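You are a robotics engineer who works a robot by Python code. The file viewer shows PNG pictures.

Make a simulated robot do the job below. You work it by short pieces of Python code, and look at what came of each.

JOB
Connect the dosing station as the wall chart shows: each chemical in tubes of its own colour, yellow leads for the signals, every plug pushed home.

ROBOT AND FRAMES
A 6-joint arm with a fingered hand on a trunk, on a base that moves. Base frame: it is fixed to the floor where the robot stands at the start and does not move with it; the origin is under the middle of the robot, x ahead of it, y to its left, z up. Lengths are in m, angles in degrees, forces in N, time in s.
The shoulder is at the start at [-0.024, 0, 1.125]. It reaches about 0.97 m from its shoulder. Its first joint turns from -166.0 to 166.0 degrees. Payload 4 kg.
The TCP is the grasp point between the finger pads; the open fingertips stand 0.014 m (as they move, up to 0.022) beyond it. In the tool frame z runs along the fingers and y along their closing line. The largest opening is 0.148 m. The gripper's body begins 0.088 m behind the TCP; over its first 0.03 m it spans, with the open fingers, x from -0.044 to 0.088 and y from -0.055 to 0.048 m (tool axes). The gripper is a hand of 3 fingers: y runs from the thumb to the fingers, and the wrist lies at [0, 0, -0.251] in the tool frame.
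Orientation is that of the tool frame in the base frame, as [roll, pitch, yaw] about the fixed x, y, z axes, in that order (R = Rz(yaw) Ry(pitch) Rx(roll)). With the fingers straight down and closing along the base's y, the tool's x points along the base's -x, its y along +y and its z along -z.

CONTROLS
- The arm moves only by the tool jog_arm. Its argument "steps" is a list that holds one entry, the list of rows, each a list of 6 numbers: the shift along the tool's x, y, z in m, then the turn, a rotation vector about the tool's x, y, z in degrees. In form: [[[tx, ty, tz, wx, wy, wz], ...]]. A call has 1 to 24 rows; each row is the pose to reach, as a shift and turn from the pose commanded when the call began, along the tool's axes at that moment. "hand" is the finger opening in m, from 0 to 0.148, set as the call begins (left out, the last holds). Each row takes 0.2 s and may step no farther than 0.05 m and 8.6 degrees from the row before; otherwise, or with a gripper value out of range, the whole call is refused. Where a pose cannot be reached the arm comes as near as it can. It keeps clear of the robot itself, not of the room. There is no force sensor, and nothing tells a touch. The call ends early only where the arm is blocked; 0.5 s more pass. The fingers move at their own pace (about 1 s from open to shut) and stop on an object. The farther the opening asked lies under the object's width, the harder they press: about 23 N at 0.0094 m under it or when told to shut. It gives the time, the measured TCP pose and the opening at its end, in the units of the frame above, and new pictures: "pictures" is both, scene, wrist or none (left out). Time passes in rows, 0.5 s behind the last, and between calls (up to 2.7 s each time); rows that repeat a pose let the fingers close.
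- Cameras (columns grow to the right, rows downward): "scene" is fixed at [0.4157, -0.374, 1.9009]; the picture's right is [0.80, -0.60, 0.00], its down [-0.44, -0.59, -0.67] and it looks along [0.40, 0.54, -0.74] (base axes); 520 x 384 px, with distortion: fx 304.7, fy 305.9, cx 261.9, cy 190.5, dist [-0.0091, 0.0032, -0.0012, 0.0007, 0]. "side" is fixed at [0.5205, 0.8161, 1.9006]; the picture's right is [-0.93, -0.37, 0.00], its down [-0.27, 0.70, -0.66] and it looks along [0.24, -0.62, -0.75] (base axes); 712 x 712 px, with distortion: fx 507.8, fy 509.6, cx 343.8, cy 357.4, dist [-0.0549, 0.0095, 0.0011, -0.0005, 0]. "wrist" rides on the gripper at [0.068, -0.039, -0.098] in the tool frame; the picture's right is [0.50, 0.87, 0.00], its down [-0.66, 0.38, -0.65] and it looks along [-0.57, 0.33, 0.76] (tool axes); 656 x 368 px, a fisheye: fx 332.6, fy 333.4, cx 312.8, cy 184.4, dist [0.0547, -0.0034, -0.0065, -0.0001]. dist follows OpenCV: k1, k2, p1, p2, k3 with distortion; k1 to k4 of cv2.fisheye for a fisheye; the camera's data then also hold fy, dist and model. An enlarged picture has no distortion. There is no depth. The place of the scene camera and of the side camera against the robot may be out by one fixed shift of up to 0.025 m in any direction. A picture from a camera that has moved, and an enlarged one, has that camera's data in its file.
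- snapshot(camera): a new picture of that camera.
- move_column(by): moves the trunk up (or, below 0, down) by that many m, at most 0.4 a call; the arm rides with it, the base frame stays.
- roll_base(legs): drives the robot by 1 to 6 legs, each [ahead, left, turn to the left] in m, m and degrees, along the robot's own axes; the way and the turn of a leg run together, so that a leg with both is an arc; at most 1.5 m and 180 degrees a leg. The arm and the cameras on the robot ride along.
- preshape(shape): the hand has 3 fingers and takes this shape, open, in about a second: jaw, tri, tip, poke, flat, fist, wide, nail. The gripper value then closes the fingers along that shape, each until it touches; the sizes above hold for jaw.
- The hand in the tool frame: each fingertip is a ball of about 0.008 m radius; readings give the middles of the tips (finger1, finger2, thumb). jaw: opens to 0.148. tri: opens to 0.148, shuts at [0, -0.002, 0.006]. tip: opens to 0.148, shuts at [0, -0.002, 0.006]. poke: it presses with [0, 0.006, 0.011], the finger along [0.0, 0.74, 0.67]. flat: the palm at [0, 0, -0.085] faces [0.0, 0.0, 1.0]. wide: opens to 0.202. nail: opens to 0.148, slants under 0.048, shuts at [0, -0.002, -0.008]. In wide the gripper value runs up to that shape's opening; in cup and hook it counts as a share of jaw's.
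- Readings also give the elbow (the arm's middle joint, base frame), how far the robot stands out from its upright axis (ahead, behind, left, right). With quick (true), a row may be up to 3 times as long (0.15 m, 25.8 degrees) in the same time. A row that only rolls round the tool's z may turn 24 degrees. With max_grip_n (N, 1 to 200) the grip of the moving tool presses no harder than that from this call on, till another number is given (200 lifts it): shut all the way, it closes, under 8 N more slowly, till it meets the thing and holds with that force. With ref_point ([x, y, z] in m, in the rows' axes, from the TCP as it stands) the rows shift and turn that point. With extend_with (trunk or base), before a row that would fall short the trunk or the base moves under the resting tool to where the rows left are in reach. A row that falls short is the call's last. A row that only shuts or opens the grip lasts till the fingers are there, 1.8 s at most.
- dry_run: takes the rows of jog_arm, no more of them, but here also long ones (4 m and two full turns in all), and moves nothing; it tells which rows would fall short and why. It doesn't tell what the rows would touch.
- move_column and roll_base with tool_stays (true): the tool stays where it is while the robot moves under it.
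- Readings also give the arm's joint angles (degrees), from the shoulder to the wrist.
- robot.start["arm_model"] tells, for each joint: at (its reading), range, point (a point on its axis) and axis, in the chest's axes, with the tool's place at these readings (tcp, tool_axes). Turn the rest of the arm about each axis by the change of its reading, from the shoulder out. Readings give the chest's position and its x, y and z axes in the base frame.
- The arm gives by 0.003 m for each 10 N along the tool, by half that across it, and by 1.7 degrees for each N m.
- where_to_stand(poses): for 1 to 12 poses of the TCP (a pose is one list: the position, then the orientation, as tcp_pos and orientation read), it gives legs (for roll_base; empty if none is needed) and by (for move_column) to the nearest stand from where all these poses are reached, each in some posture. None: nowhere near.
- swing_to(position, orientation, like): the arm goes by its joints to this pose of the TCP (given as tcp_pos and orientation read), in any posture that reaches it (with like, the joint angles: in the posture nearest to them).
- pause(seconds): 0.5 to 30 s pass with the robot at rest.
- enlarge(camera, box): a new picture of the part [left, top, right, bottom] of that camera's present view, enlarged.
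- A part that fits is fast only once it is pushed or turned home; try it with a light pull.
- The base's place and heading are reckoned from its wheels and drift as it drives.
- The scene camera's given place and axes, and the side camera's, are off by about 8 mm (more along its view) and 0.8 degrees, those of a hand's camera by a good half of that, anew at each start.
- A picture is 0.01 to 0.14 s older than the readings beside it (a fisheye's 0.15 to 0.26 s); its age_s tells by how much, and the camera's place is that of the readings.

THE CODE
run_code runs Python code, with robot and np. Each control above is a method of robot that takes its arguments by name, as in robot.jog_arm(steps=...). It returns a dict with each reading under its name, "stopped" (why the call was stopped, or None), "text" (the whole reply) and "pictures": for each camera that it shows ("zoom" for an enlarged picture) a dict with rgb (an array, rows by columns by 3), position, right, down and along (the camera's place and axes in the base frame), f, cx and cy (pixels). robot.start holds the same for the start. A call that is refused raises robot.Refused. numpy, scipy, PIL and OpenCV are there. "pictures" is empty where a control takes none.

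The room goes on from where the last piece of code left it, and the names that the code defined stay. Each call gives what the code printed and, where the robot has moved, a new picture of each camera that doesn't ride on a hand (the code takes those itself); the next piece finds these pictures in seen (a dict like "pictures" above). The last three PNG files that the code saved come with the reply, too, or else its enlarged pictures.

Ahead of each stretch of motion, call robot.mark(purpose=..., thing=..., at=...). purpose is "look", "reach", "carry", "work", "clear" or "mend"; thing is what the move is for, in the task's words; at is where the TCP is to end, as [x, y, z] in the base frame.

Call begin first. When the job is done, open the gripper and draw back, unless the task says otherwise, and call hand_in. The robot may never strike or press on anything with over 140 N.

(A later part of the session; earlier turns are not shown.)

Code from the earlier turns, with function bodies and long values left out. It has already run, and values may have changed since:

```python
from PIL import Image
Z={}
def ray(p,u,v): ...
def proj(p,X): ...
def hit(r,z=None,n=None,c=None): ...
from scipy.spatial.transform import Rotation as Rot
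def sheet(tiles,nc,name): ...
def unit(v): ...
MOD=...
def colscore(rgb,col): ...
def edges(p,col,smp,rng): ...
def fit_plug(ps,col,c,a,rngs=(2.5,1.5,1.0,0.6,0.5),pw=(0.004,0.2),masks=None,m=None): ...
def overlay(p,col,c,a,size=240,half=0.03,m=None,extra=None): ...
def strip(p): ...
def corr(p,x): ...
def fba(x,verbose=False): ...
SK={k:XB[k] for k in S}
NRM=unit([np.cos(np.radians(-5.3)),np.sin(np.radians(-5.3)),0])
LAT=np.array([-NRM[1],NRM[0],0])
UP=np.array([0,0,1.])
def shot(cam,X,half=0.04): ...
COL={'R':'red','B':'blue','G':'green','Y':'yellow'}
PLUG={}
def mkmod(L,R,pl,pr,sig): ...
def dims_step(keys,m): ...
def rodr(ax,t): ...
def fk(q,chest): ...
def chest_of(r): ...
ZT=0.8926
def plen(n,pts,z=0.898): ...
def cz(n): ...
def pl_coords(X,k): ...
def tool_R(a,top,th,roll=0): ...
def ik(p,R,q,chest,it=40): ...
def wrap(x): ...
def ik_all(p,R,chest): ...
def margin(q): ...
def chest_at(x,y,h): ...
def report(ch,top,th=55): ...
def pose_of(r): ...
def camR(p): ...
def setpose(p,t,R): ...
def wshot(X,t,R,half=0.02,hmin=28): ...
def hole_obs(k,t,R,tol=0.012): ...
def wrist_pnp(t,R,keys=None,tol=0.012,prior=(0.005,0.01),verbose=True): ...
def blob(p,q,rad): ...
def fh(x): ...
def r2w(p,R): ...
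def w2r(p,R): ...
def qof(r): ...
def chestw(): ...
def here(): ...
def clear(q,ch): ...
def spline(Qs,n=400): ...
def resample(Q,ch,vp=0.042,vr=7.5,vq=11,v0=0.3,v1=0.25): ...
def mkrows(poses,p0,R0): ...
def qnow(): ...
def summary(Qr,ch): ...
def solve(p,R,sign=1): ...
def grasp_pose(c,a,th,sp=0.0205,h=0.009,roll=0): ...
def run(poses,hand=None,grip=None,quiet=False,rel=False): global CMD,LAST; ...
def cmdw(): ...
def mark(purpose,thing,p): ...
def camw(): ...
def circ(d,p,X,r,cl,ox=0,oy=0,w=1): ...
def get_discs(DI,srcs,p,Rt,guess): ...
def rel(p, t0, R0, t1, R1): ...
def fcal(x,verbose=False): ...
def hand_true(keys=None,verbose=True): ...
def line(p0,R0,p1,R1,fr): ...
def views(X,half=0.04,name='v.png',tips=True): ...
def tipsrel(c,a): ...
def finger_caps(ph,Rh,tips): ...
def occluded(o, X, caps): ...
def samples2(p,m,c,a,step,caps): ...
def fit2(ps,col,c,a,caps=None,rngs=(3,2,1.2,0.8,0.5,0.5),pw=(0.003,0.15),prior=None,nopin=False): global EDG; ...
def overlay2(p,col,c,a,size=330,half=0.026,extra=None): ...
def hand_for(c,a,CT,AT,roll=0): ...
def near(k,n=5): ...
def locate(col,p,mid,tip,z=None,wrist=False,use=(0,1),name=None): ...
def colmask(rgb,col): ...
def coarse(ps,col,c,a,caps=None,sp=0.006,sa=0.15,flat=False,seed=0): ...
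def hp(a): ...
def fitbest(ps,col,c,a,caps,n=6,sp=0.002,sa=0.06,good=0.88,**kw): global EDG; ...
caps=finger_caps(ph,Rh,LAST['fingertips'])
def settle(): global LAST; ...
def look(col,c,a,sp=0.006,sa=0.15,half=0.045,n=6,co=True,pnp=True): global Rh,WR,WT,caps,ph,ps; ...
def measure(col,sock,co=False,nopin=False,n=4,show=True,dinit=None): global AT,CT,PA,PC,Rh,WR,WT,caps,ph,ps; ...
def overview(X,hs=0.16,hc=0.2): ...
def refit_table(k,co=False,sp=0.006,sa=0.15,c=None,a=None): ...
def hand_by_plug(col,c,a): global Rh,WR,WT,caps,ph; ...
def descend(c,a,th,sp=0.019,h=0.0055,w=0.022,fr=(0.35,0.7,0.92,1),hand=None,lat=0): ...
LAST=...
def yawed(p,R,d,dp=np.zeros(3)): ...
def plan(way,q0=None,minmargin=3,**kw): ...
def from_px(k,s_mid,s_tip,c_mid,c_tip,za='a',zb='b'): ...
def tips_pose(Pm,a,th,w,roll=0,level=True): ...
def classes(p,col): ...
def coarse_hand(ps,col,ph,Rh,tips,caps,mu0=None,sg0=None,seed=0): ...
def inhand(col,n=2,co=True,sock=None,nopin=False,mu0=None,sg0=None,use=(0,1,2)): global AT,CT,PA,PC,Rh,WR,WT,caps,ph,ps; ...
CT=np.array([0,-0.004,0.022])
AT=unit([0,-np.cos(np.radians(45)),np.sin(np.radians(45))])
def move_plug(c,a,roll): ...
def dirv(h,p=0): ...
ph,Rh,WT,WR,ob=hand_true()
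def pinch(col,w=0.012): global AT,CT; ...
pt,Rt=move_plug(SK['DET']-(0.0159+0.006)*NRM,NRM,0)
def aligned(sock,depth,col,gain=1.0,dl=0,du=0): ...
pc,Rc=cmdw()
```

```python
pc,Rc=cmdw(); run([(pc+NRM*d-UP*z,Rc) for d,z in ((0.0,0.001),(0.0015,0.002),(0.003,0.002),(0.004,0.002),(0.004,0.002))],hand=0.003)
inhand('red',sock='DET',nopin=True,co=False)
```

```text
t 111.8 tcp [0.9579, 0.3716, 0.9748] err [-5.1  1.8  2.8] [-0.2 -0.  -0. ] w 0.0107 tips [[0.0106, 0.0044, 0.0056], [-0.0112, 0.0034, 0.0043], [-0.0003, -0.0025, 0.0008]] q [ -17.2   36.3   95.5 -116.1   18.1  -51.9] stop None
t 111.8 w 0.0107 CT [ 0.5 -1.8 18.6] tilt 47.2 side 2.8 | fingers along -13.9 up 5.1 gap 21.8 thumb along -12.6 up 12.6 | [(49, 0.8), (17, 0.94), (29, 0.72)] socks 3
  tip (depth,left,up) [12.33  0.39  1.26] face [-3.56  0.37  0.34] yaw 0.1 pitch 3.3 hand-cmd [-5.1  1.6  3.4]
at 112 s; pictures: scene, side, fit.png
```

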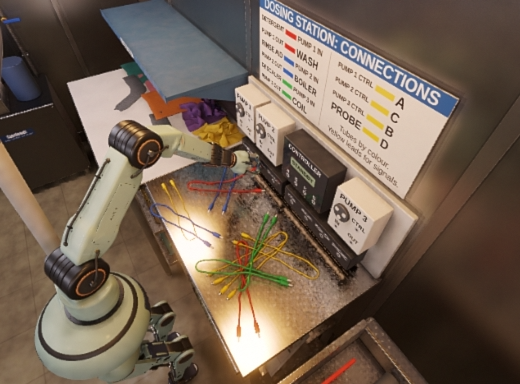

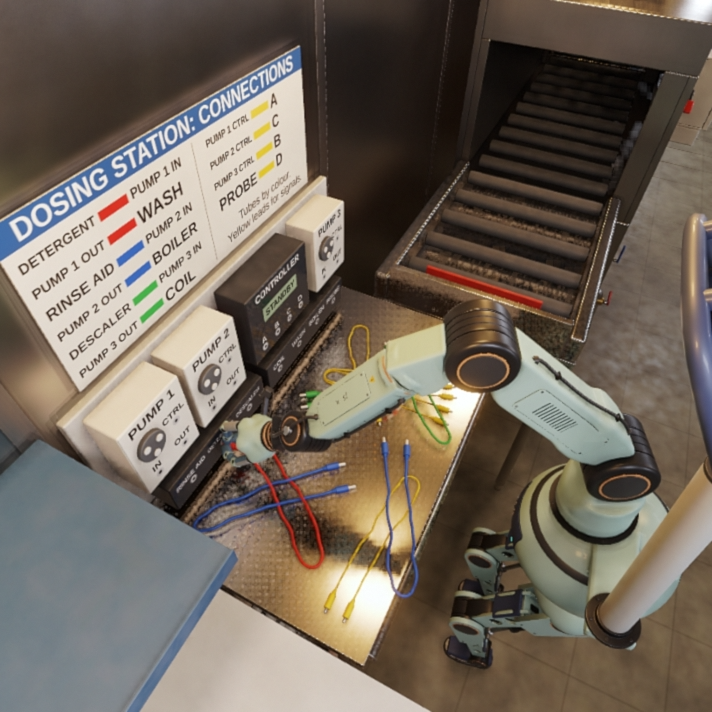

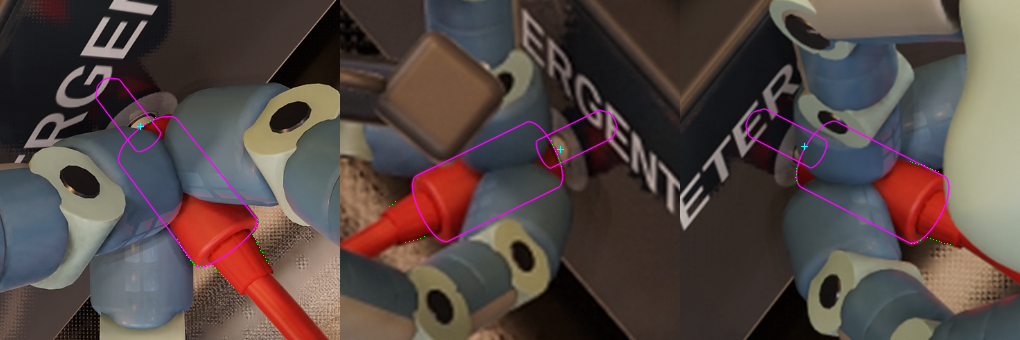

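```python
pc,Rc=cmdw(); P_in=(pc.copy(),Rc.copy())
run([(pc-NRM*d+UP*z,Rc) for d,z in ((0.004,0.001),(0.008,0.001),(0.018,0.0),(0.028,-0.001))],hand=0.024)
def seated(col,sock,d0=-0.003,show=True,half=0.024):
    global ph,Rh,WT,WR,caps
    ph,Rh,WT,WR,ob=hand_true(verbose=False); c=SK[sock]+d0*NRM; caps=finger_caps(ph,Rh,LAST['fingertips'])
    caps+=[(ph+Rh@np.array([0.03,-0.017,-0.13]),ph+Rh@np.array([0.08,-0.046,-0.115]),0.009),(ph+Rh@np.array([0.078,-0.045,-0.115]),ph+Rh@np.array([0.082,-0.047,-0.12]),0.019)]
    ps=[wshot(c-0.01*NRM,WT,WR,half=0.03) if len(ob)>=2 else None,shot('scene',c-0.01*NRM,0.03),shot('side',c-0.01*NRM,0.03)]; ps=[p for p in ps if p is not None]
    c,a,info=fit2(ps,col,c,NRM,caps,nopin=True,rngs=(2.5,1.8,1.2,0.8,0.5),prior=lambda c_,a_:pl_coords(c_,sock)[1:]/0.0005*0.3)
    print(sock,'face',(pl_coords(c,sock)*1000).round(2),'yaw %.1f pitch %.1f'%(np.degrees(np.arcsin(a@LAT)),np.degrees(np.arcsin(a[2]))),info)
    if show:
        tl=[]
        for p in ps:
            q=proj(p,c-0.008*NRM)[0]; h=half*p['f']/((c-p['position'])@p['along']); tl.append(Image.fromarray(p['rgb']).crop((int(q[0]-h),int(q[1]-h),int(q[0]+h),int(q[1]+h))).resize((340,340),Image.BICUBIC))
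        sheet(tl,3,'seat.png')
    return c,a
c1,a1=seated('red','DET'); tipsrel(c1,a1)
```

```text
t 113.1 tcp [0.9362, 0.3749, 0.9725] err [1.1 2.6 1.4] [-0.3 -0.2 -0. ] w 0.0259 tips [[0.0171, 0.0097, 0.0052], [-0.0181, 0.0108, 0.0046], [-0.0001, -0.0207, 0.0059]] q [ -18.4   34.2  100.8 -122.6   20.7  -44.3] stop None
DET face [-3.28  0.1  -0.55] yaw -0.5 pitch 1.1 [(107, 0.78), (65, 0.65), (90, 0.83)]
f1 over table 61.0 along -38.7 lat -16.7 up -2.5 dist 16.9
f2 over table 60.5 along -41.9 lat 18.3 up -3.0 dist 18.6
th over table 84.1 along -19.5 lat 1.6 up 20.2 dist 20.2
at 113 s; pictures: scene, side, seat.png
```

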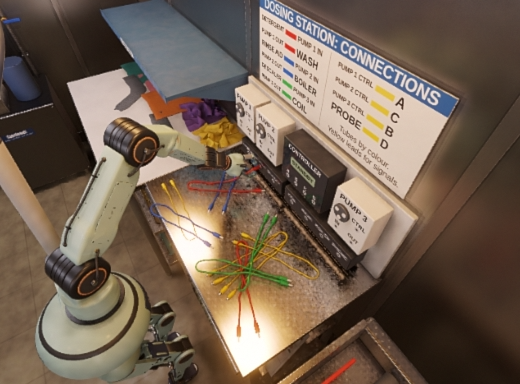

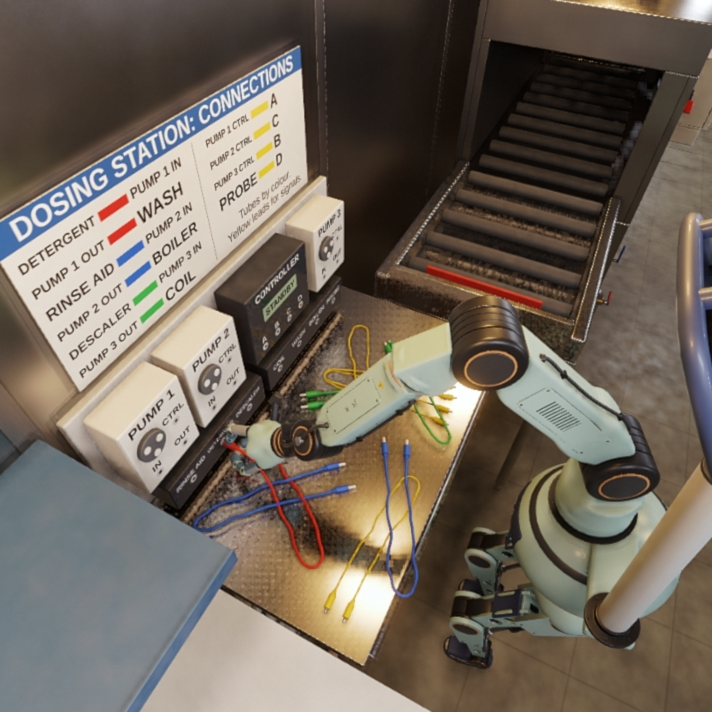

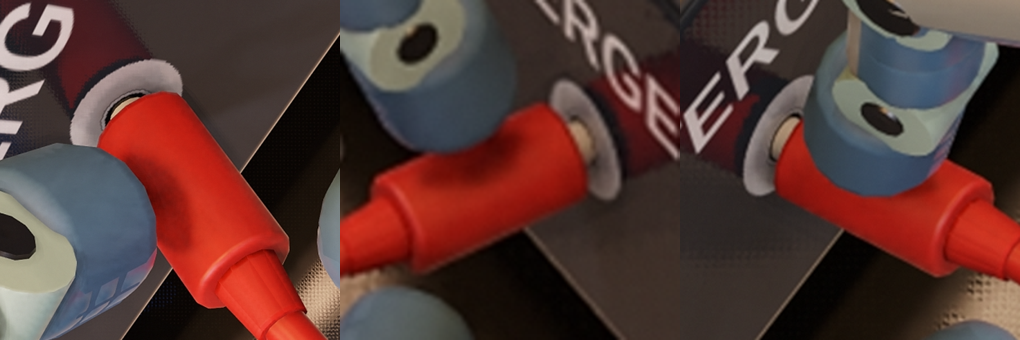

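```python
pc,Rc=cmdw(); P_b=(pc.copy(),Rc.copy())
run([(pc+NRM*d-0.0008*LAT,Rc) for d in (0.0,0.002,0.006,0.010,0.013,0.016,0.016)],hand=0.008)
c1,a1=seated('red','DET'); tipsrel(c1,a1); pc,Rc=cmdw(); print('hand-cmd',(np.array([(ph-pc)@NRM,(ph-pc)@LAT,(ph-pc)[2]])*1000).round(1))
```

```text
t 115.6 tcp [0.9456, 0.372, 0.9746] err [-5.4  1.9  3.6] [-0.1 -0.  -0. ] w 0.0115 tips [[0.0088, 0.0086, 0.0057], [-0.0119, 0.0058, 0.0038], [0.0, -0.0062, 0.0031]] q [ -17.7   35.2   98.3 -119.6   19.2  -47.9] stop None
DET face [ 0.47  0.1  -0.23] yaw -0.8 pitch 4.1 [(68, 0.88), (50, 0.76), (66, 0.92)]
f1 over table 63.0 along -32.3 lat -10.0 up 0.6 dist 10.0
f2 over table 66.4 along -33.0 lat 10.7 up 4.1 dist 11.4
th over table 76.1 along -24.5 lat -0.7 up 13.2 dist 13.2
hand-cmd [-5.3  1.7  2. ]
at 116 s; pictures: scene, side, seat.png
```

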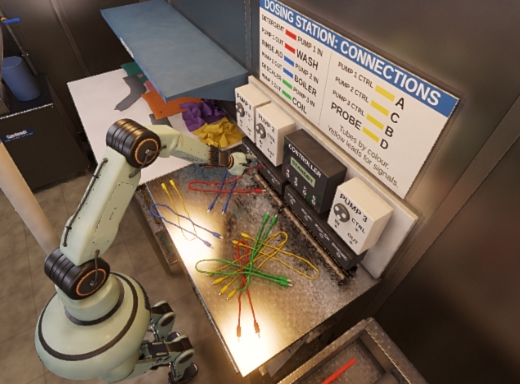

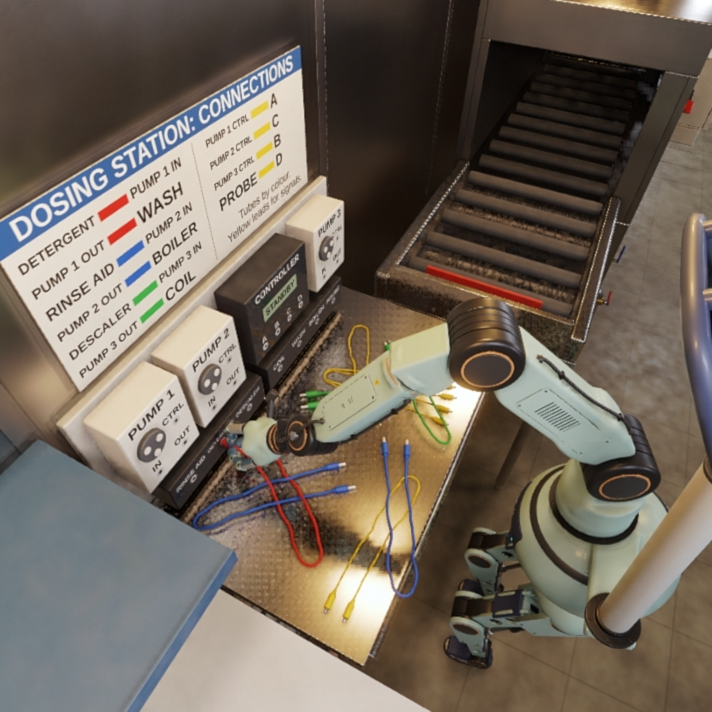

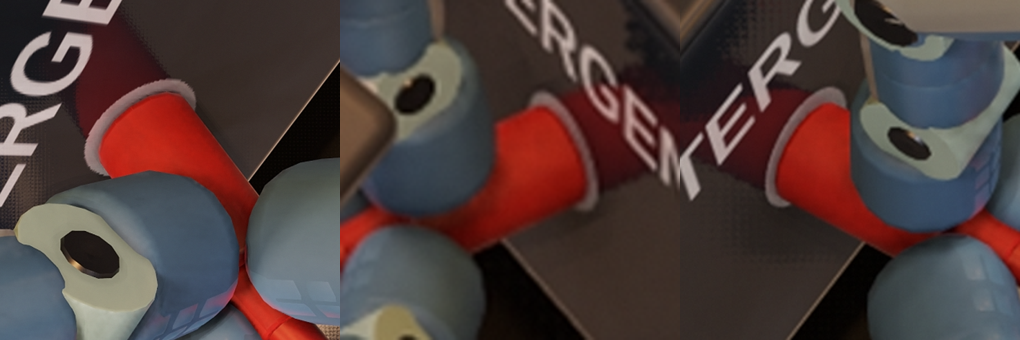

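```python
pc,Rc=cmdw()
run([(pc-NRM*d,Rc) for d in (0.004,0.009,0.013)])
c1,a1=seated('red','DET',show=False); tipsrel(c1,a1)
pc,Rc=cmdw(); mark('clear','plug of a red tube in DETERGENT',pc-0.03*NRM+0.04*UP)
run([(pc-NRM*d+UP*z,Rc) for d,z in ((0.001,0.0),(0.006,0.008),(0.015,0.024),(0.025,0.04))],hand=0.024)
c1,a1=seated('red','DET',d0=0)
overview(np.array([0.88,0.37,0.91]),0.17,0.19)
```

```text
t 116.7 tcp [0.94, 0.373, 0.973] err [2.  1.8 1.9] [-0.2 -0.2 -0.1] w 0.0105 tips [[0.0093, 0.0021, 0.0047], [-0.0106, 0.0036, 0.0038], [0.0002, -0.0096, 0.006]] q [ -18.1   34.5  100.1 -122.4   20.4  -44.7] stop None
DET face [ 0.4   0.07 -0.3 ] yaw 0.3 pitch 3.1 [(58, 0.95), (52, 0.75), (65, 1.0)]
f1 over table 67.9 along -34.1 lat -9.9 up 5.1 dist 11.2
f2 over table 67.3 along -36.7 lat 9.9 up 4.7 dist 10.9
th over table 76.1 along -25.7 lat -0.4 up 12.9 dist 12.9
t 118.0 tcp [0.9128, 0.3748, 1.0117] err [-0.4  1.4  0.6] [-0.2 -0.2  0.1] w 0.0248 tips [[0.0171, 0.0101, 0.0063], [-0.0174, 0.0095, 0.007], [0.0001, -0.0197, 0.0062]] q [ -19.4   27.7  105.1 -115.6   20.3  -51. ] stop None
DET face [ 0.11  0.13 -0.  ] yaw -0.2 pitch 1.9 [(118, 0.63), (100, 0.6), (127, 0.75)]
at 118 s; pictures: scene, side, seat.png, v.png
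```

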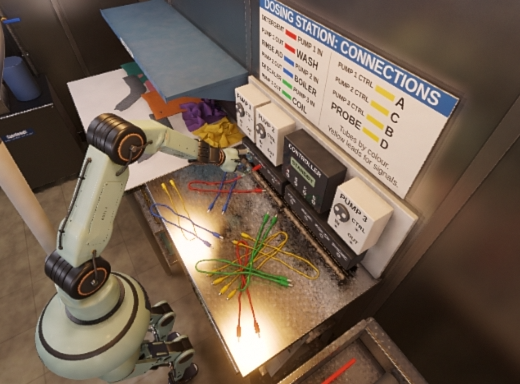

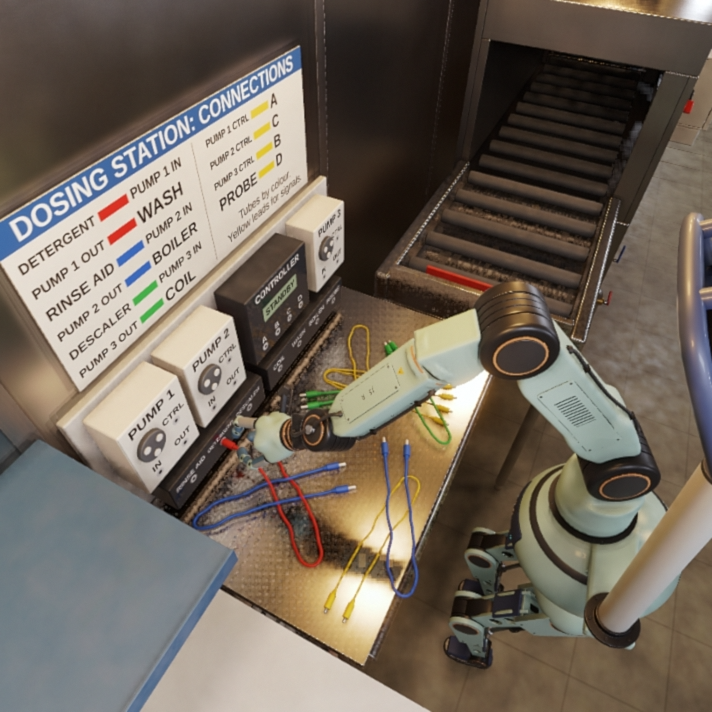

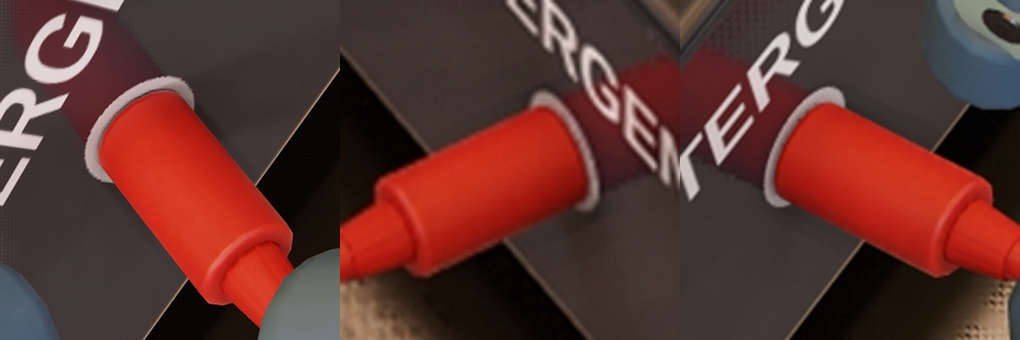

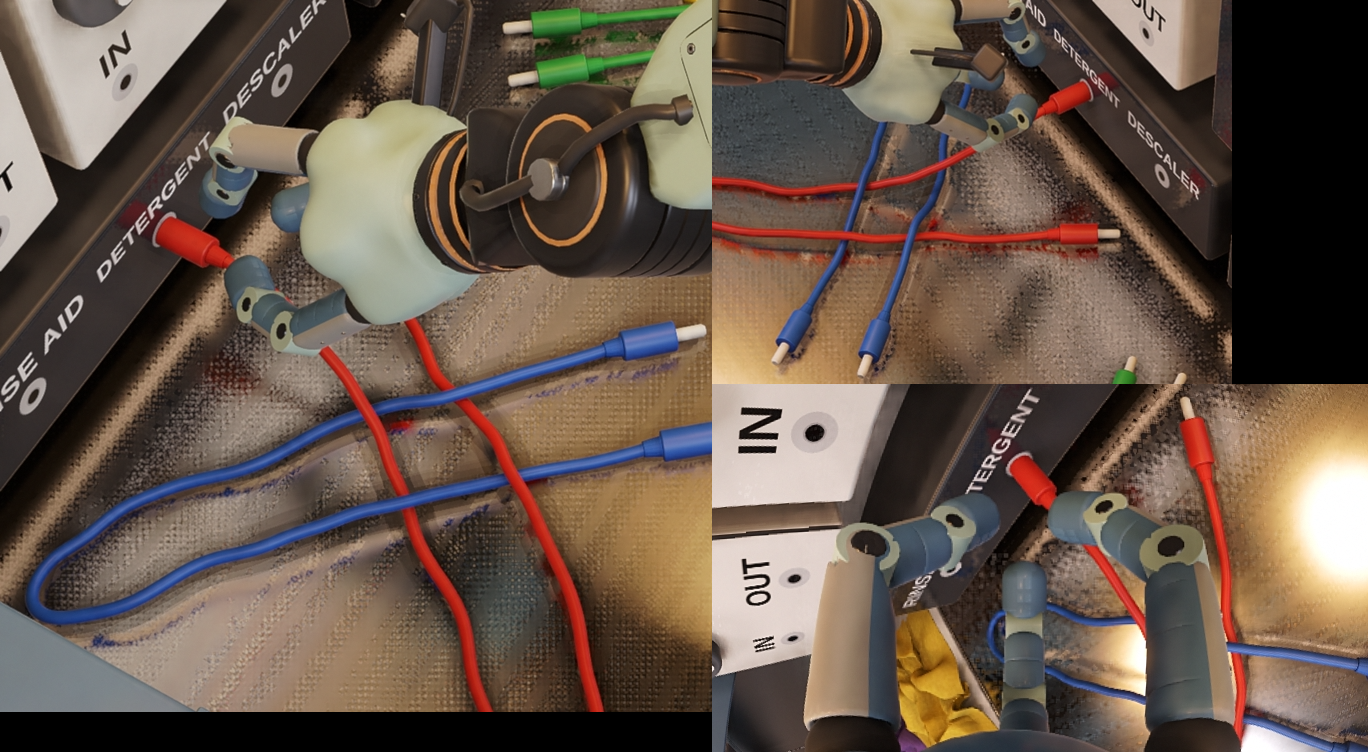

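```python
DONE={'DET':'red'}
tl=from_px('B1a',(649,342),(706,328),(876,333),(863,373))+from_px('B1b',(688,440),(712,436),(795,327),(776,362))
c,a=hit(ray(Z['b'],1079-712,234),z=0.9),None; a=unit(hit(ray(Z['b'],1120-712,234),z=0.9)-c); PLUG['R1b']=(c+0.0134*a,a); print(PLUG['R1b'])
sheet(tl,4,'fit.png')
def hover_pose(k,th,w=0.021,dh=0,h=0.032):
    c,a=PLUG[k]; Pm=c-0.022*a; Pm[2]=ZT+h; return tips_pose(Pm,Rot.from_euler('z',dh,degrees=True).apply(a),th,w)
p1,R1=hover_pose('B1a',43); pc,Rc=cmdw()
pm,Rm=tips_pose(np.array([0.85,0.31,1.01]),dirv(-70),42,0.021)
poses=plan([(pc+[-0.02,-0.01,0.03],Rc),(pm,Rm),(p1+[0.004,0.0,0.05],R1),(p1,R1)])
for p,R in poses: print(p,p-0.251*R[:,2])
```

```text
B1a [0.744  0.2984 0.9002] heading -142.2 pitch -5.4 [(195, 0.99), (121, 0.84)]
B1b [0.7059 0.3391 0.895 ] heading -141.4 pitch -11.6 [(182, 0.85), (77, 0.47)]
(array([0.9351, 0.2918, 0.9   ]), array([ 0.797, -0.604,  0.   ]))
rows 22 min clear 0.013 panel7 at 20 margin 13 min|q6| 21 end q [-17.  55.  58. -16. 101. -17.]
[0.9158 0.3637 1.0192] [0.7202 0.3784 1.1758]
[0.922  0.3515 1.033 ] [0.7238 0.3825 1.1839]
[0.9286 0.3371 1.0432] [0.7311 0.3887 1.1891]
[0.9325 0.323  1.0492] [0.7395 0.3952 1.1925]
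[0.9332 0.3097 1.052 ] [0.7484 0.4016 1.1948]
[0.9309 0.2976 1.052 ] [0.7576 0.4078 1.1964]
[0.9257 0.2871 1.0498] [0.7669 0.4137 1.1973]
[0.918  0.2784 1.0457] [0.7762 0.4191 1.1977]
[0.9083 0.2718 1.0402] [0.7857 0.424  1.1977]
[0.8968 0.2672 1.0337] [0.7951 0.4283 1.1972]
[0.8841 0.2647 1.0267] [0.8046 0.4318 1.1964]
[0.8707 0.2641 1.0195] [0.8142 0.4343 1.1951]
[0.8569 0.2651 1.0124] [0.8238 0.4358 1.1934]
[0.8428 0.2678 1.0055] [0.8335 0.4365 1.1912]
[0.8288 0.272  0.9989] [0.8433 0.4361 1.1883]
[0.8152 0.2775 0.9927] [0.8531 0.4349 1.1845]
[0.802  0.284  0.9866] [0.8629 0.4326 1.1795]
[0.7895 0.2913 0.9803] [0.8727 0.4293 1.1728]
[0.7779 0.2989 0.973 ] [0.8822 0.4249 1.1633]
[0.7687 0.3052 0.9636] [0.8899 0.4202 1.1509]
[0.7619 0.3093 0.9494] [0.8945 0.4163 1.1337]
[0.7591 0.3101 0.9352] [0.8943 0.4151 1.1187]
at 118 s; pictures: fit.png
```

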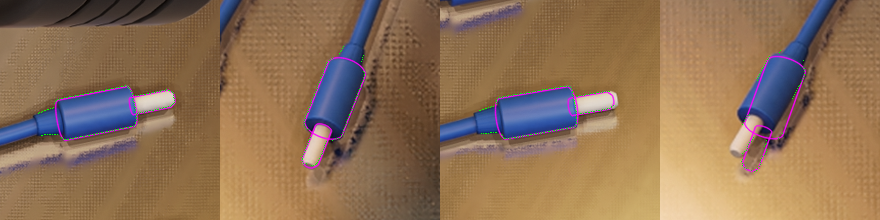

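```python
NAME={'red':'a red tube','blue':'a blue tube','green':'a green tube','yellow':'a yellow lead'}
p1,R1=hover_pose('B1a',41); pm,Rm=tips_pose(np.array([0.84,0.31,1.0]),dirv(-75),40,0.021)
mark('reach','first plug of a blue tube',PLUG['B1a'][0])
run(plan([(pc+[-0.025,-0.012,0.02],Rc),(pm,Rm),(p1+[0.003,0.0,0.04],R1),(p1,R1)],vr=8.2),hand=0.021)
im=hand_by_plug('blue',*PLUG['B1a']); im.save('fit.png')
```

```text
rows 20 min clear 0.018 panel7 at 19 margin 16 min|q6| 22 end q [-17.  53.  60. -16.  98. -17.]
t 122.4 tcp [0.7566, 0.313, 0.9417] err [ 2.2  1.8 -1.1] [-0.4 -0.2 -0.2] w 0.0201 tips [[0.0159, 0.0095, 0.0062], [-0.0157, 0.0092, 0.0059], [-0.0006, -0.0194, 0.0064]] q [-17.1  53.9  59.1 -15.7  98.9 -17. ] stop None
socks ['PROBE', 'P3IN', 'P3OUT'] plug shift [-0.1  1.6 -1.1] [(114, 0.95)] true-cmd [2.9 2.2 0. ]
f1 over table 31.4 along -27.5 lat -15.8 up 21.4 dist 26.5
f2 over table 32.1 along -27.7 lat 15.8 up 22.0 dist 27.1
th over table 50.4 along -7.6 lat 0.7 up 42.3 dist 42.3
at 122 s; pictures: scene, side, fit.png
```

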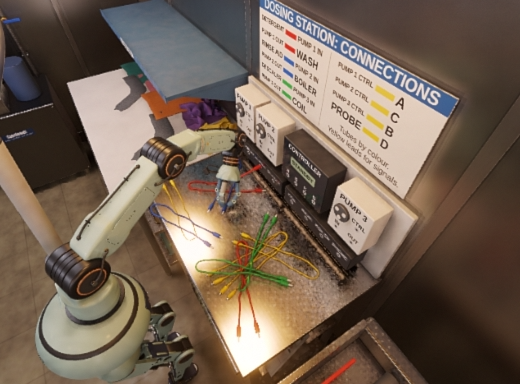

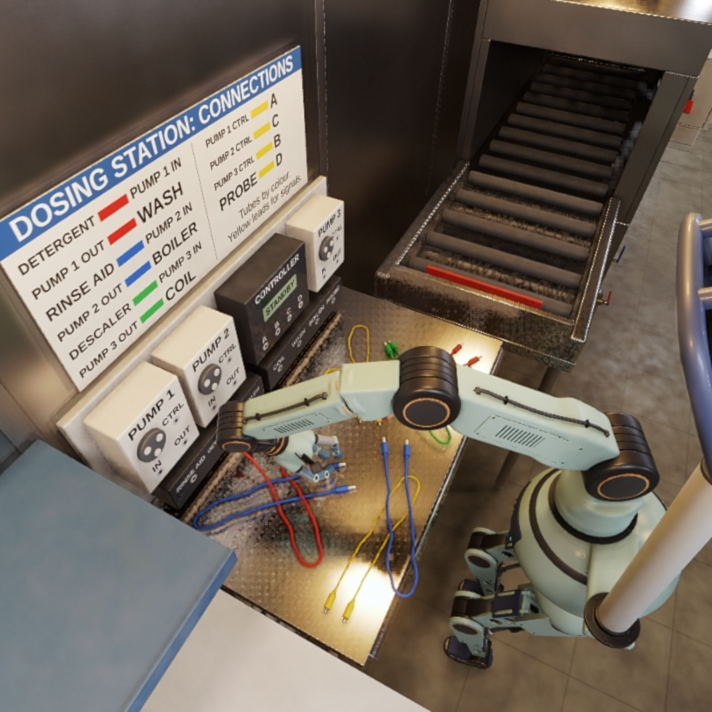

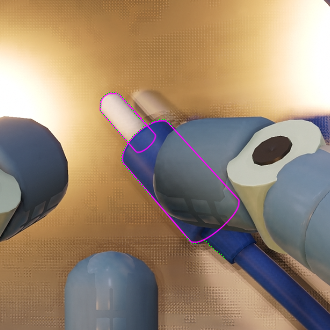

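```python
def hand_by_plug(col,c,a):
    global ph,Rh,WT,WR,caps
    ph,Rh,WT,WR,ob=hand_true(verbose=False); pc,Rc=cmdw()
    p=wshot(c-0.008*a,WT,WR,half=0.04); caps=finger_caps(ph,Rh,LAST['fingertips']); d=unit(c-WT); best=None
    for c0 in (c,c+0.002*WR[:,0],c-0.002*WR[:,0],c+0.002*WR[:,1],c-0.002*WR[:,1]):
        r=fit2([p],col,c0,a,caps,rngs=(3,2,1.2,0.8,0.5),pw=(0.004,0.01),prior=lambda c_,a_:[((c_-c)@d)/0.0001]); sc=r[2][0][0]*r[2][0][1] if r[2] else 0
        if best is None or sc>best[0]: best=(sc,r)
        if r[2] and r[2][0][1]>0.85: break
    cc,aa,info=best[1]; overlay2(p,col,cc,aa,size=300,half=0.04).save('fit.png')
    ph=ph-(cc-c); WT=WT-(cc-c)
    print('socks',len(ob),'plug shift',((cc-c)*1000).round(1),info,'true-cmd',((ph-pc)*1000).round(1)); tipsrel(c,a)
    return bool(info) and info[0][1]>0.65 and np.linalg.norm(cc-c)<0.005
def gap(): return (LAST['fingertips'][0][0]-LAST['fingertips'][1][0])*1000
def grab(k,th,sp=0.021,dh=0,w=0.021,h=0.0055,lift=(0,0,0.02)):
    global CT,AT
    col=COL[k[0]]; c,a=PLUG[k]; y=col=='yellow'; pc,Rc=cmdw()
    Pm=c-sp*a; Pm[2]=ZT+h if Pm[2]<ZT+0.0115 else Pm[2]-0.005
    p1,R1=tips_pose(Pm,Rot.from_euler('z',dh,degrees=True).apply(a),th,w)
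    run(line(pc,Rc,p1-(ph-pc),R1,(0.35,0.7,0.92,1)))
    w1=0.0095 if y else 0.0115
    run([cmdw()]*2,hand=w1); CT=np.array([0,-0.005,0.0205]); AT=unit([0,-np.cos(np.radians(50)),np.sin(np.radians(50))])
    if gap()<(21.5 if y else 24): print('POOR GRIP, gap',gap()); return False
    frozen=LAST['width']>w1+0.0022; pc,Rc=cmdw(); mark('carry','plug of '+NAME[col],pc+np.array(lift))
    run([(pc+np.array(lift)*f,Rc) for f in (0.25,0.6,1)],hand=None if frozen else w1-0.0045); print('frozen',frozen,'gap',gap())
    return True
if hand_by_plug('blue',*PLUG['B1a']) and grab('B1a',43): inhand('blue')
```

```text
socks 3 plug shift [-0.1  1.6 -1.1] [(114, 0.96)] true-cmd [3.  0.6 1.2]
f1 over table 32.6 along -26.7 lat -14.5 up 22.6 dist 26.8
f2 over table 33.2 along -26.9 lat 17.1 up 23.2 dist 28.9
th over table 51.6 along -6.8 lat 2.0 up 43.6 dist 43.6
t 123.6 tcp [0.7526, 0.3119, 0.9175] err [1.8 1.8 2.3] [ 0.  -0.5 -0.1] w 0.0204 tips [[0.0142, 0.0072, 0.0053], [-0.0165, 0.0068, 0.0049], [-0.0006, -0.0194, 0.0064]] q [-17.1  56.9  58.1 -16.   98.5 -16.5] stop None
t 124.7 tcp [0.7522, 0.3117, 0.9171] err [1.4 1.6 1.9] [-0.  -0.4 -0.1] w 0.0163 tips [[0.0123, 0.0042, 0.0037], [-0.013, 0.0046, 0.0036], [0.0007, -0.0096, 0.0035]] q [-17.1  57.   58.2 -16.   98.5 -16.5] stop None
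t 125.8 tcp [0.7509, 0.3108, 0.9353] err [-0.   0.7  0.1] [-0.3 -0.3 -0.1] w 0.0162 tips [[0.0118, 0.0053, 0.004], [-0.0134, 0.0052, 0.0049], [0.0007, -0.0096, 0.0035]] q [-17.3  55.3  58.4 -16.2 100.2 -16.7] stop None
frozen True gap 25.2
t 125.8 w 0.0162 CT [-0.7 -5.  19.2] tilt 52.5 side -0.3 | fingers along -17.9 up 0.8 gap 25.2 thumb along -9.7 up 13.1 | [(63, 0.48), (66, 0.82), (93, 0.92)] socks 2
at 127 s; pictures: scene, side, fit.png
```

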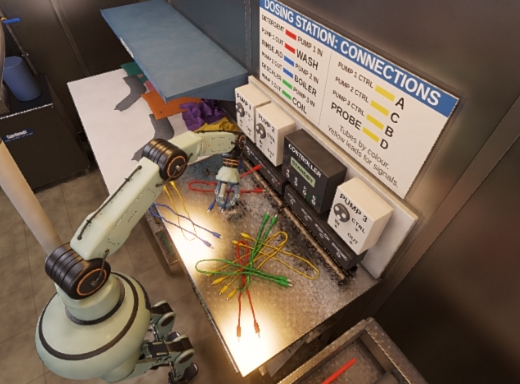

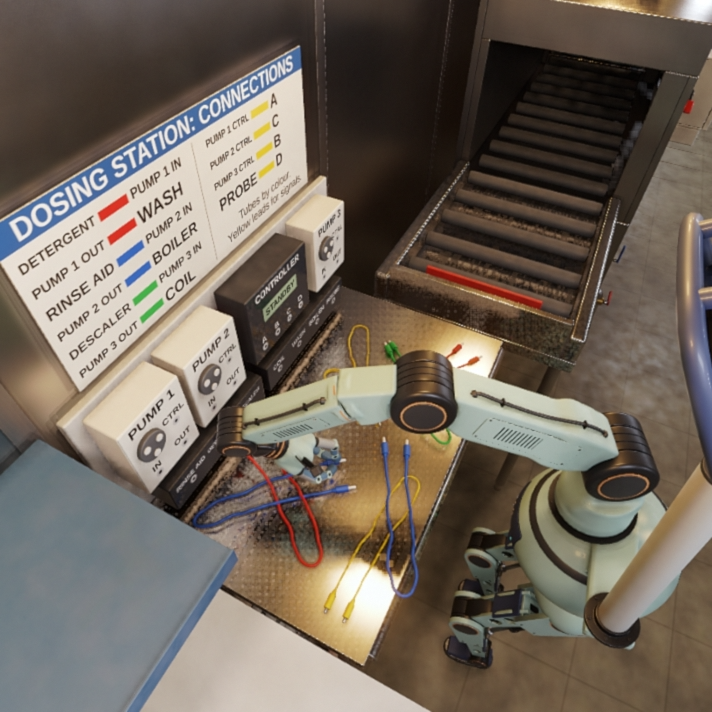

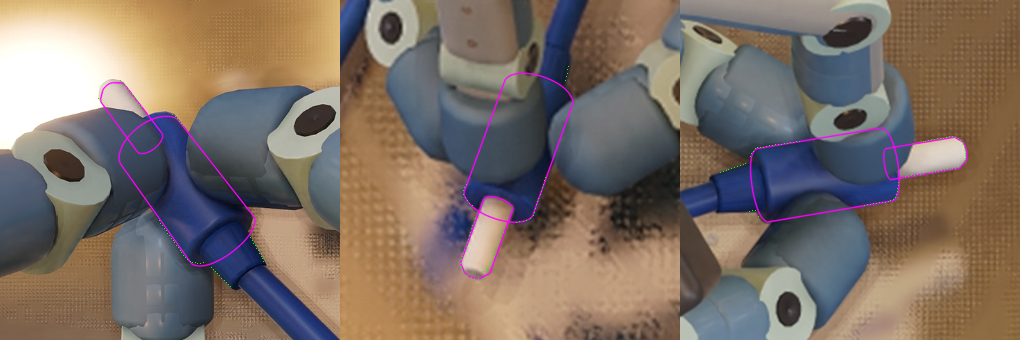

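```python
mark('carry','first plug of a blue tube to RINSE AID',SK['RINSE']-0.04*NRM)
poses=plan([move_plug(np.array([0.78,0.275,0.94]),dirv(-120,3),0),move_plug(np.array([0.84,0.275,0.965]),dirv(-85,5),0),move_plug(np.array([0.895,0.315,0.985]),dirv(-55,5),0)],vp=0.025,vr=6)
run(poses); inhand('blue'); overview(np.array([0.84,0.41,0.92]),0.2,0.22)
```

```text
rows 17 min clear 0.017 panel7 at 0 margin 13 min|q6| 67 end q [-30.  42.  85. -71.  67. -52.]
t 130.9 tcp [0.8795, 0.3334, 0.9974] err [1.  1.4 0.1] [-0.2 -0.6  0.3] w 0.0162 tips [[0.0115, 0.0054, 0.0036], [-0.0139, 0.0055, 0.0043], [0.0004, -0.0114, 0.0046]] q [-29.7  42.1  85.3 -72.1  66.9 -51.3] stop None
t 130.9 w 0.0162 CT [-0.4 -6.1 19.6] tilt 46.5 side -0.5 | fingers along -19.3 up 2.4 gap 25.4 thumb along -7.3 up 14.2 | [(80, 0.85), (73, 0.95)] socks 3
at 136 s; pictures: scene, side, fit.png, v.png
```

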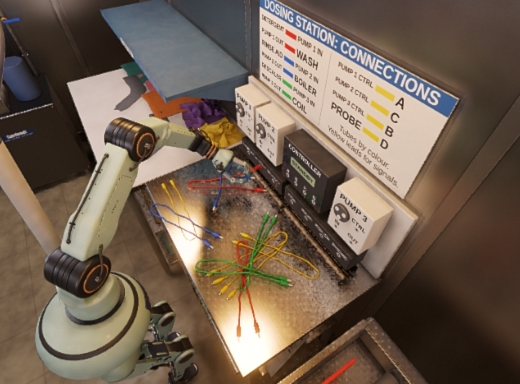

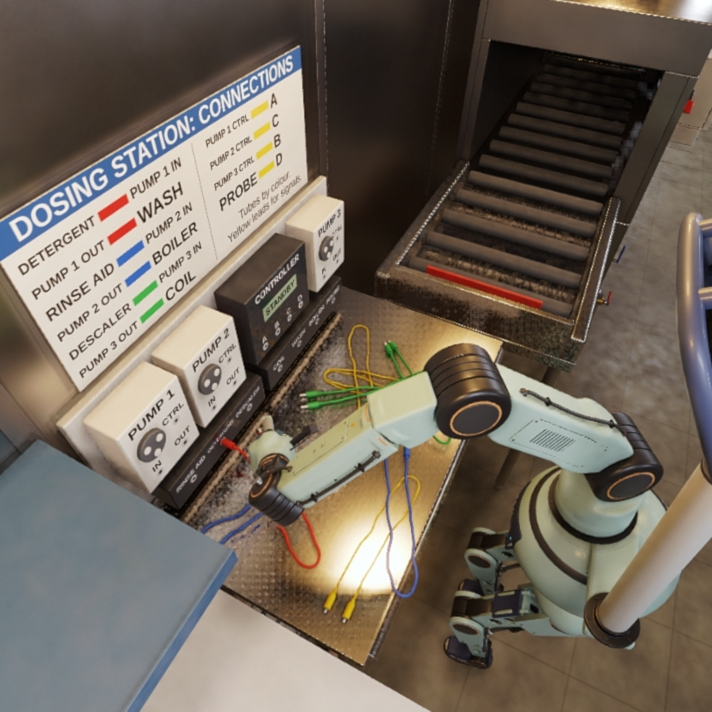

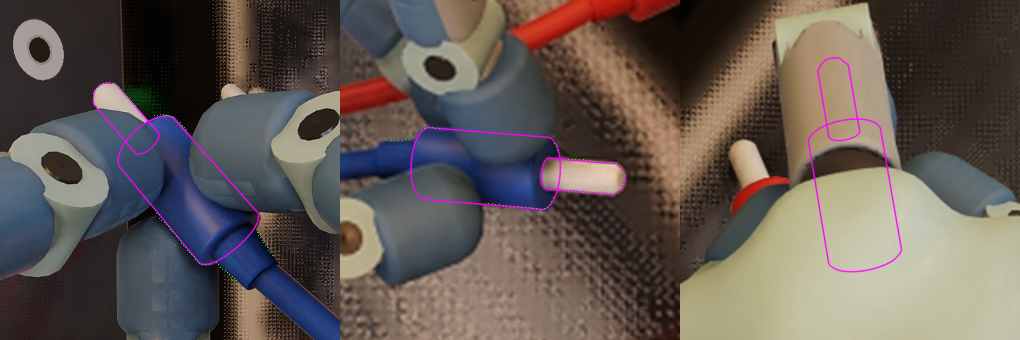

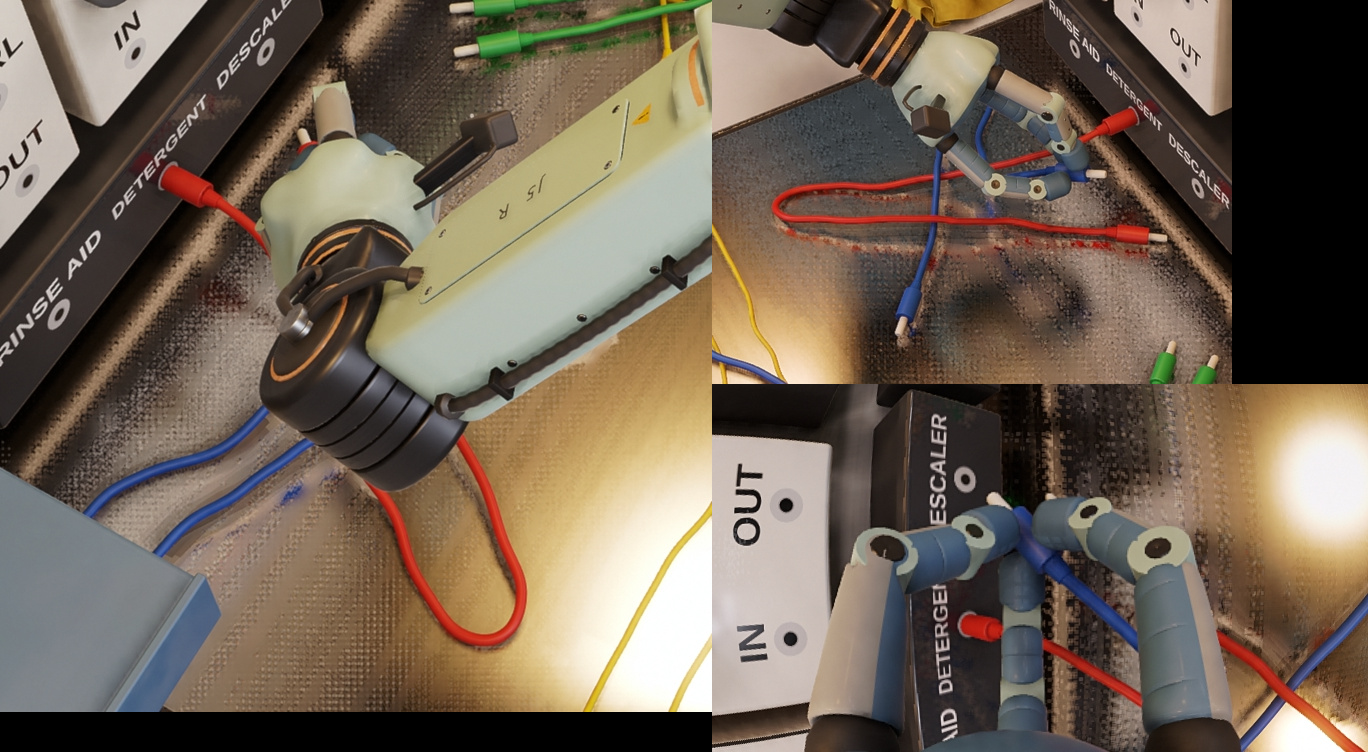

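```python
def pre(sock,col,gapm=0.008,roll=0,back=0,d=np.zeros(3)):
    m=MOD['sig' if col=='yellow' else 'tube']; return move_plug(SK[sock]-(m['pl']+gapm+back)*NRM+d,NRM,roll)
poses=plan([move_plug(np.array([0.925,0.365,0.997]),dirv(-38,10),0),move_plug(np.array([0.94,0.445,0.995]),dirv(-18,8),0),pre('RINSE','blue',back=0.015,d=np.array([0,0,0.003])),pre('RINSE','blue')],vp=0.022,vr=5.5)
run(poses); inhand('blue',sock='RINSE')
```

```text
rows 12 min clear 0.033 panel1 at 11 margin 50 min|q6| 27 end q [-28.  40.  86. -80.  27. -79.]
t 142.0 tcp [0.9421, 0.4731, 0.9746] err [-0.5  1.3  0.8] [-0.1 -0.5  0.2] w 0.0153 tips [[0.0109, 0.0027, 0.0043], [-0.0108, 0.0038, 0.0051], [-0.0005, -0.0057, 0.0014]] q [-28.2  40.1  86.1 -81.2  26.8 -78.3] stop None
t 142.0 w 0.0153 CT [-1.7 -8.3 21. ] tilt 38.2 side -6.2 | fingers along -19.2 up 5.6 gap 21.6 thumb along -14.2 up 13.8 | [(86, 0.8), (72, 0.89), (63, 0.9)] socks 2
  tip (depth,left,up) [-6.42  2.88  3.1 ] face [-22.07   1.24   0.69] yaw 5.9 pitch 8.7 hand-cmd [ 0.2  1.4 -0.2]
at 142 s; pictures: scene, side, fit.png
```

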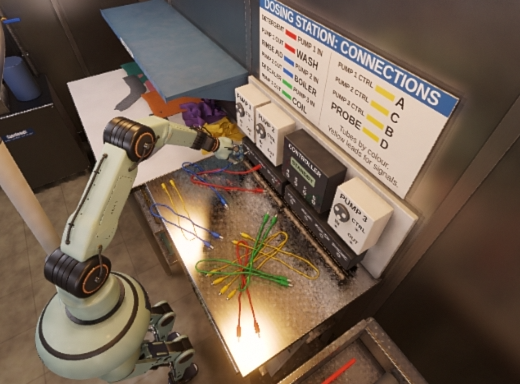

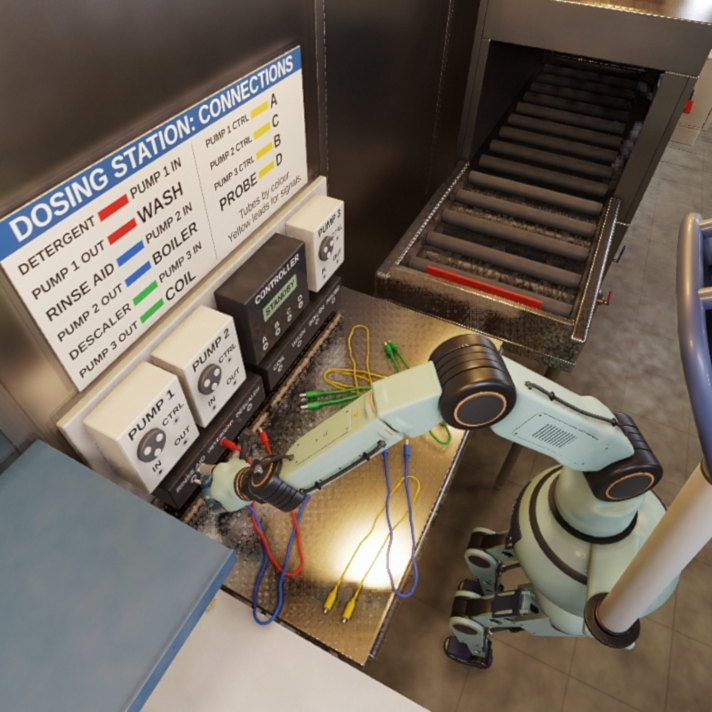

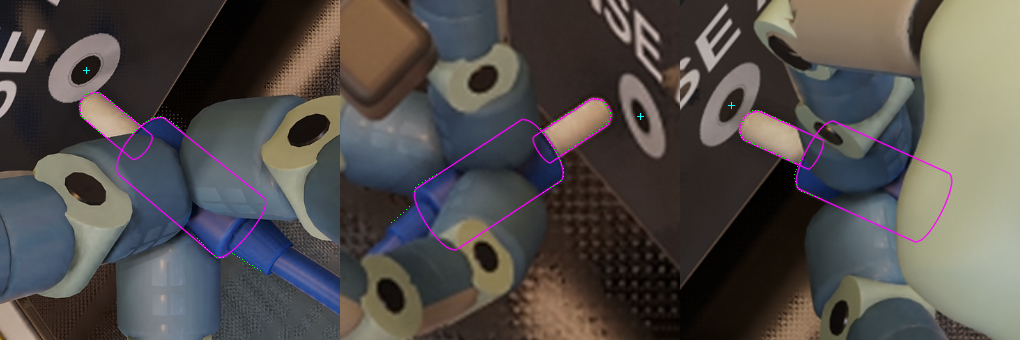

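```python
def guide_in(sock,col,first=0.0025,final=0.008,sp=0.019):
    m=MOD['sig' if col=='yellow' else 'tube']; pc,Rc=cmdw(); tip=PC+PA*m['pl']; t=pl_coords(tip,sock); g=pl_coords(PC-sp*PA,sock)
    e=t[1]*LAT+t[2]*UP; e2=g[1]*LAT+g[2]*UP; way=[(pc-e+NRM*max(0,-t[0]-0.003)*0.6,Rc),(pc-e+NRM*(-t[0]-0.001),Rc),(pc-e+NRM*(-t[0]+first),Rc)]
    for f in (0.35,0.7,1,1): way.append((pc-e*(1-f)-e2*f+NRM*(-t[0]+first+(final-first)*f),Rc))
    return run(way)
guide_in('RINSE','blue',first=0.0035,final=0.009); inhand('blue',sock='RINSE',nopin=True)
```

```text
t 143.9 tcp [0.9575, 0.4723, 0.9766] err [-0.5  1.1  0.7] [-0.1 -0.4  0.2] w 0.016 tips [[0.011, 0.0039, 0.0044], [-0.0108, 0.0038, 0.0051], [-0.0009, -0.0074, 0.0008]] q [-27.5  41.6  82.5 -77.   26.6 -83.4] stop None
t 143.9 w 0.016 CT [ 1.2 -4.7 20.2] tilt 45.5 side -1.3 | fingers along -17.0 up 4.7 gap 21.8 thumb along -11.9 up 15.5 | [(60, 0.87), (48, 0.73)] socks 1
  tip (depth,left,up) [ 5.37 -0.96  1.05] face [-10.54  -1.25   0.69] yaw 1.0 pitch 1.3 hand-cmd [-0.7  1.1 -0.3]
at 144 s; pictures: scene, side, fit.png
```

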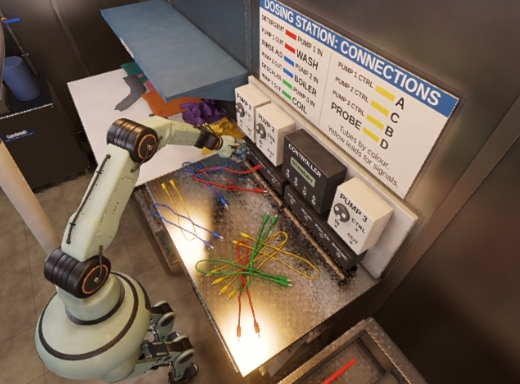

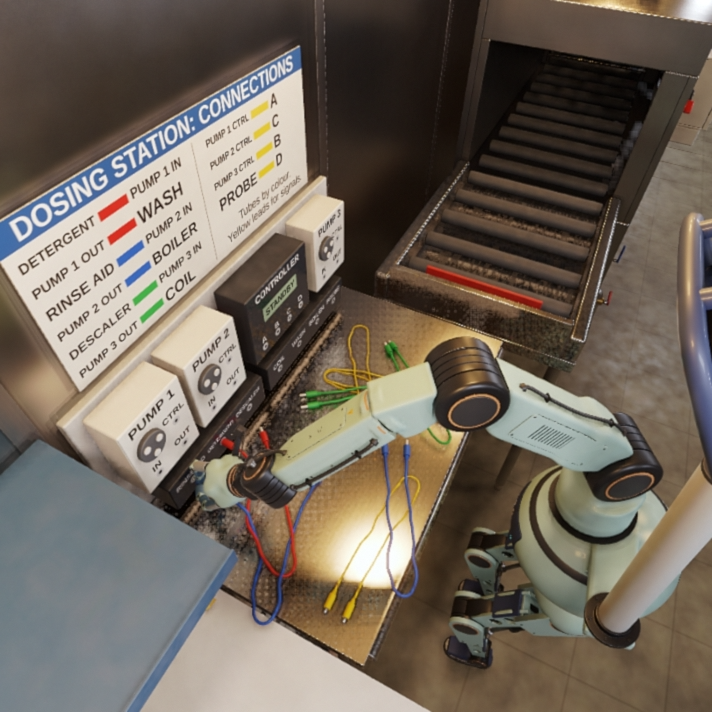

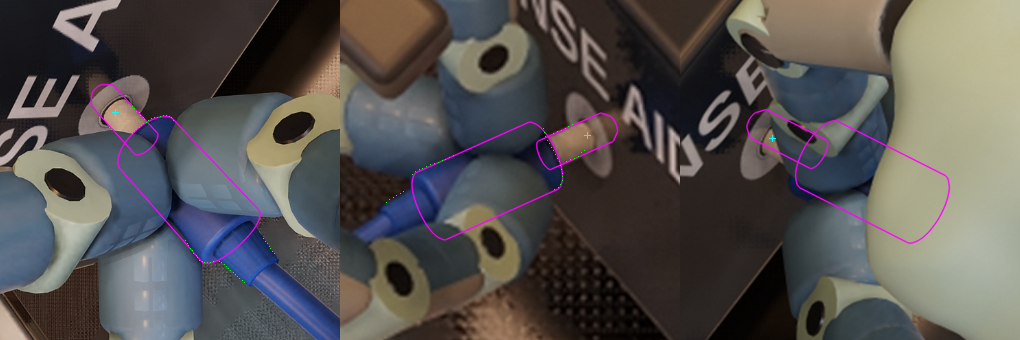

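```python
mark('work','plug of a blue tube, pushed home in RINSE AID',SK['RINSE']-0.02*NRM)
pc,Rc=cmdw(); run([(pc+NRM*d-UP*z,Rc) for d,z in ((0.003,0.001),(0.006,0.002),(0.0085,0.0025),(0.0095,0.0025))])
c1,a1=seated('blue','RINSE',d0=-0.004); tipsrel(c1,a1)
```

```text
t 145.2 tcp [0.9653, 0.4722, 0.9745] err [-2.2  1.8  1.1] [-0.2 -0.1  0. ] w 0.0161 tips [[0.0125, 0.0038, 0.004], [-0.0111, 0.004, 0.0029], [-0.0004, -0.0067, 0.0013]] q [-27.1  42.8  80.3 -74.7  26.5 -86.1] stop None
RINSE face [-7.06 -0.08 -0.08] yaw -2.1 pitch 3.0 [(9, 0.44)]
f1 over table 68.9 along -12.9 lat -12.2 up 4.8 dist 13.1
f2 over table 69.4 along -14.5 lat 11.4 up 5.4 dist 12.6
th over table 78.3 along -7.5 lat 0.9 up 13.9 dist 14.0
at 145 s; pictures: scene, side, seat.png
```

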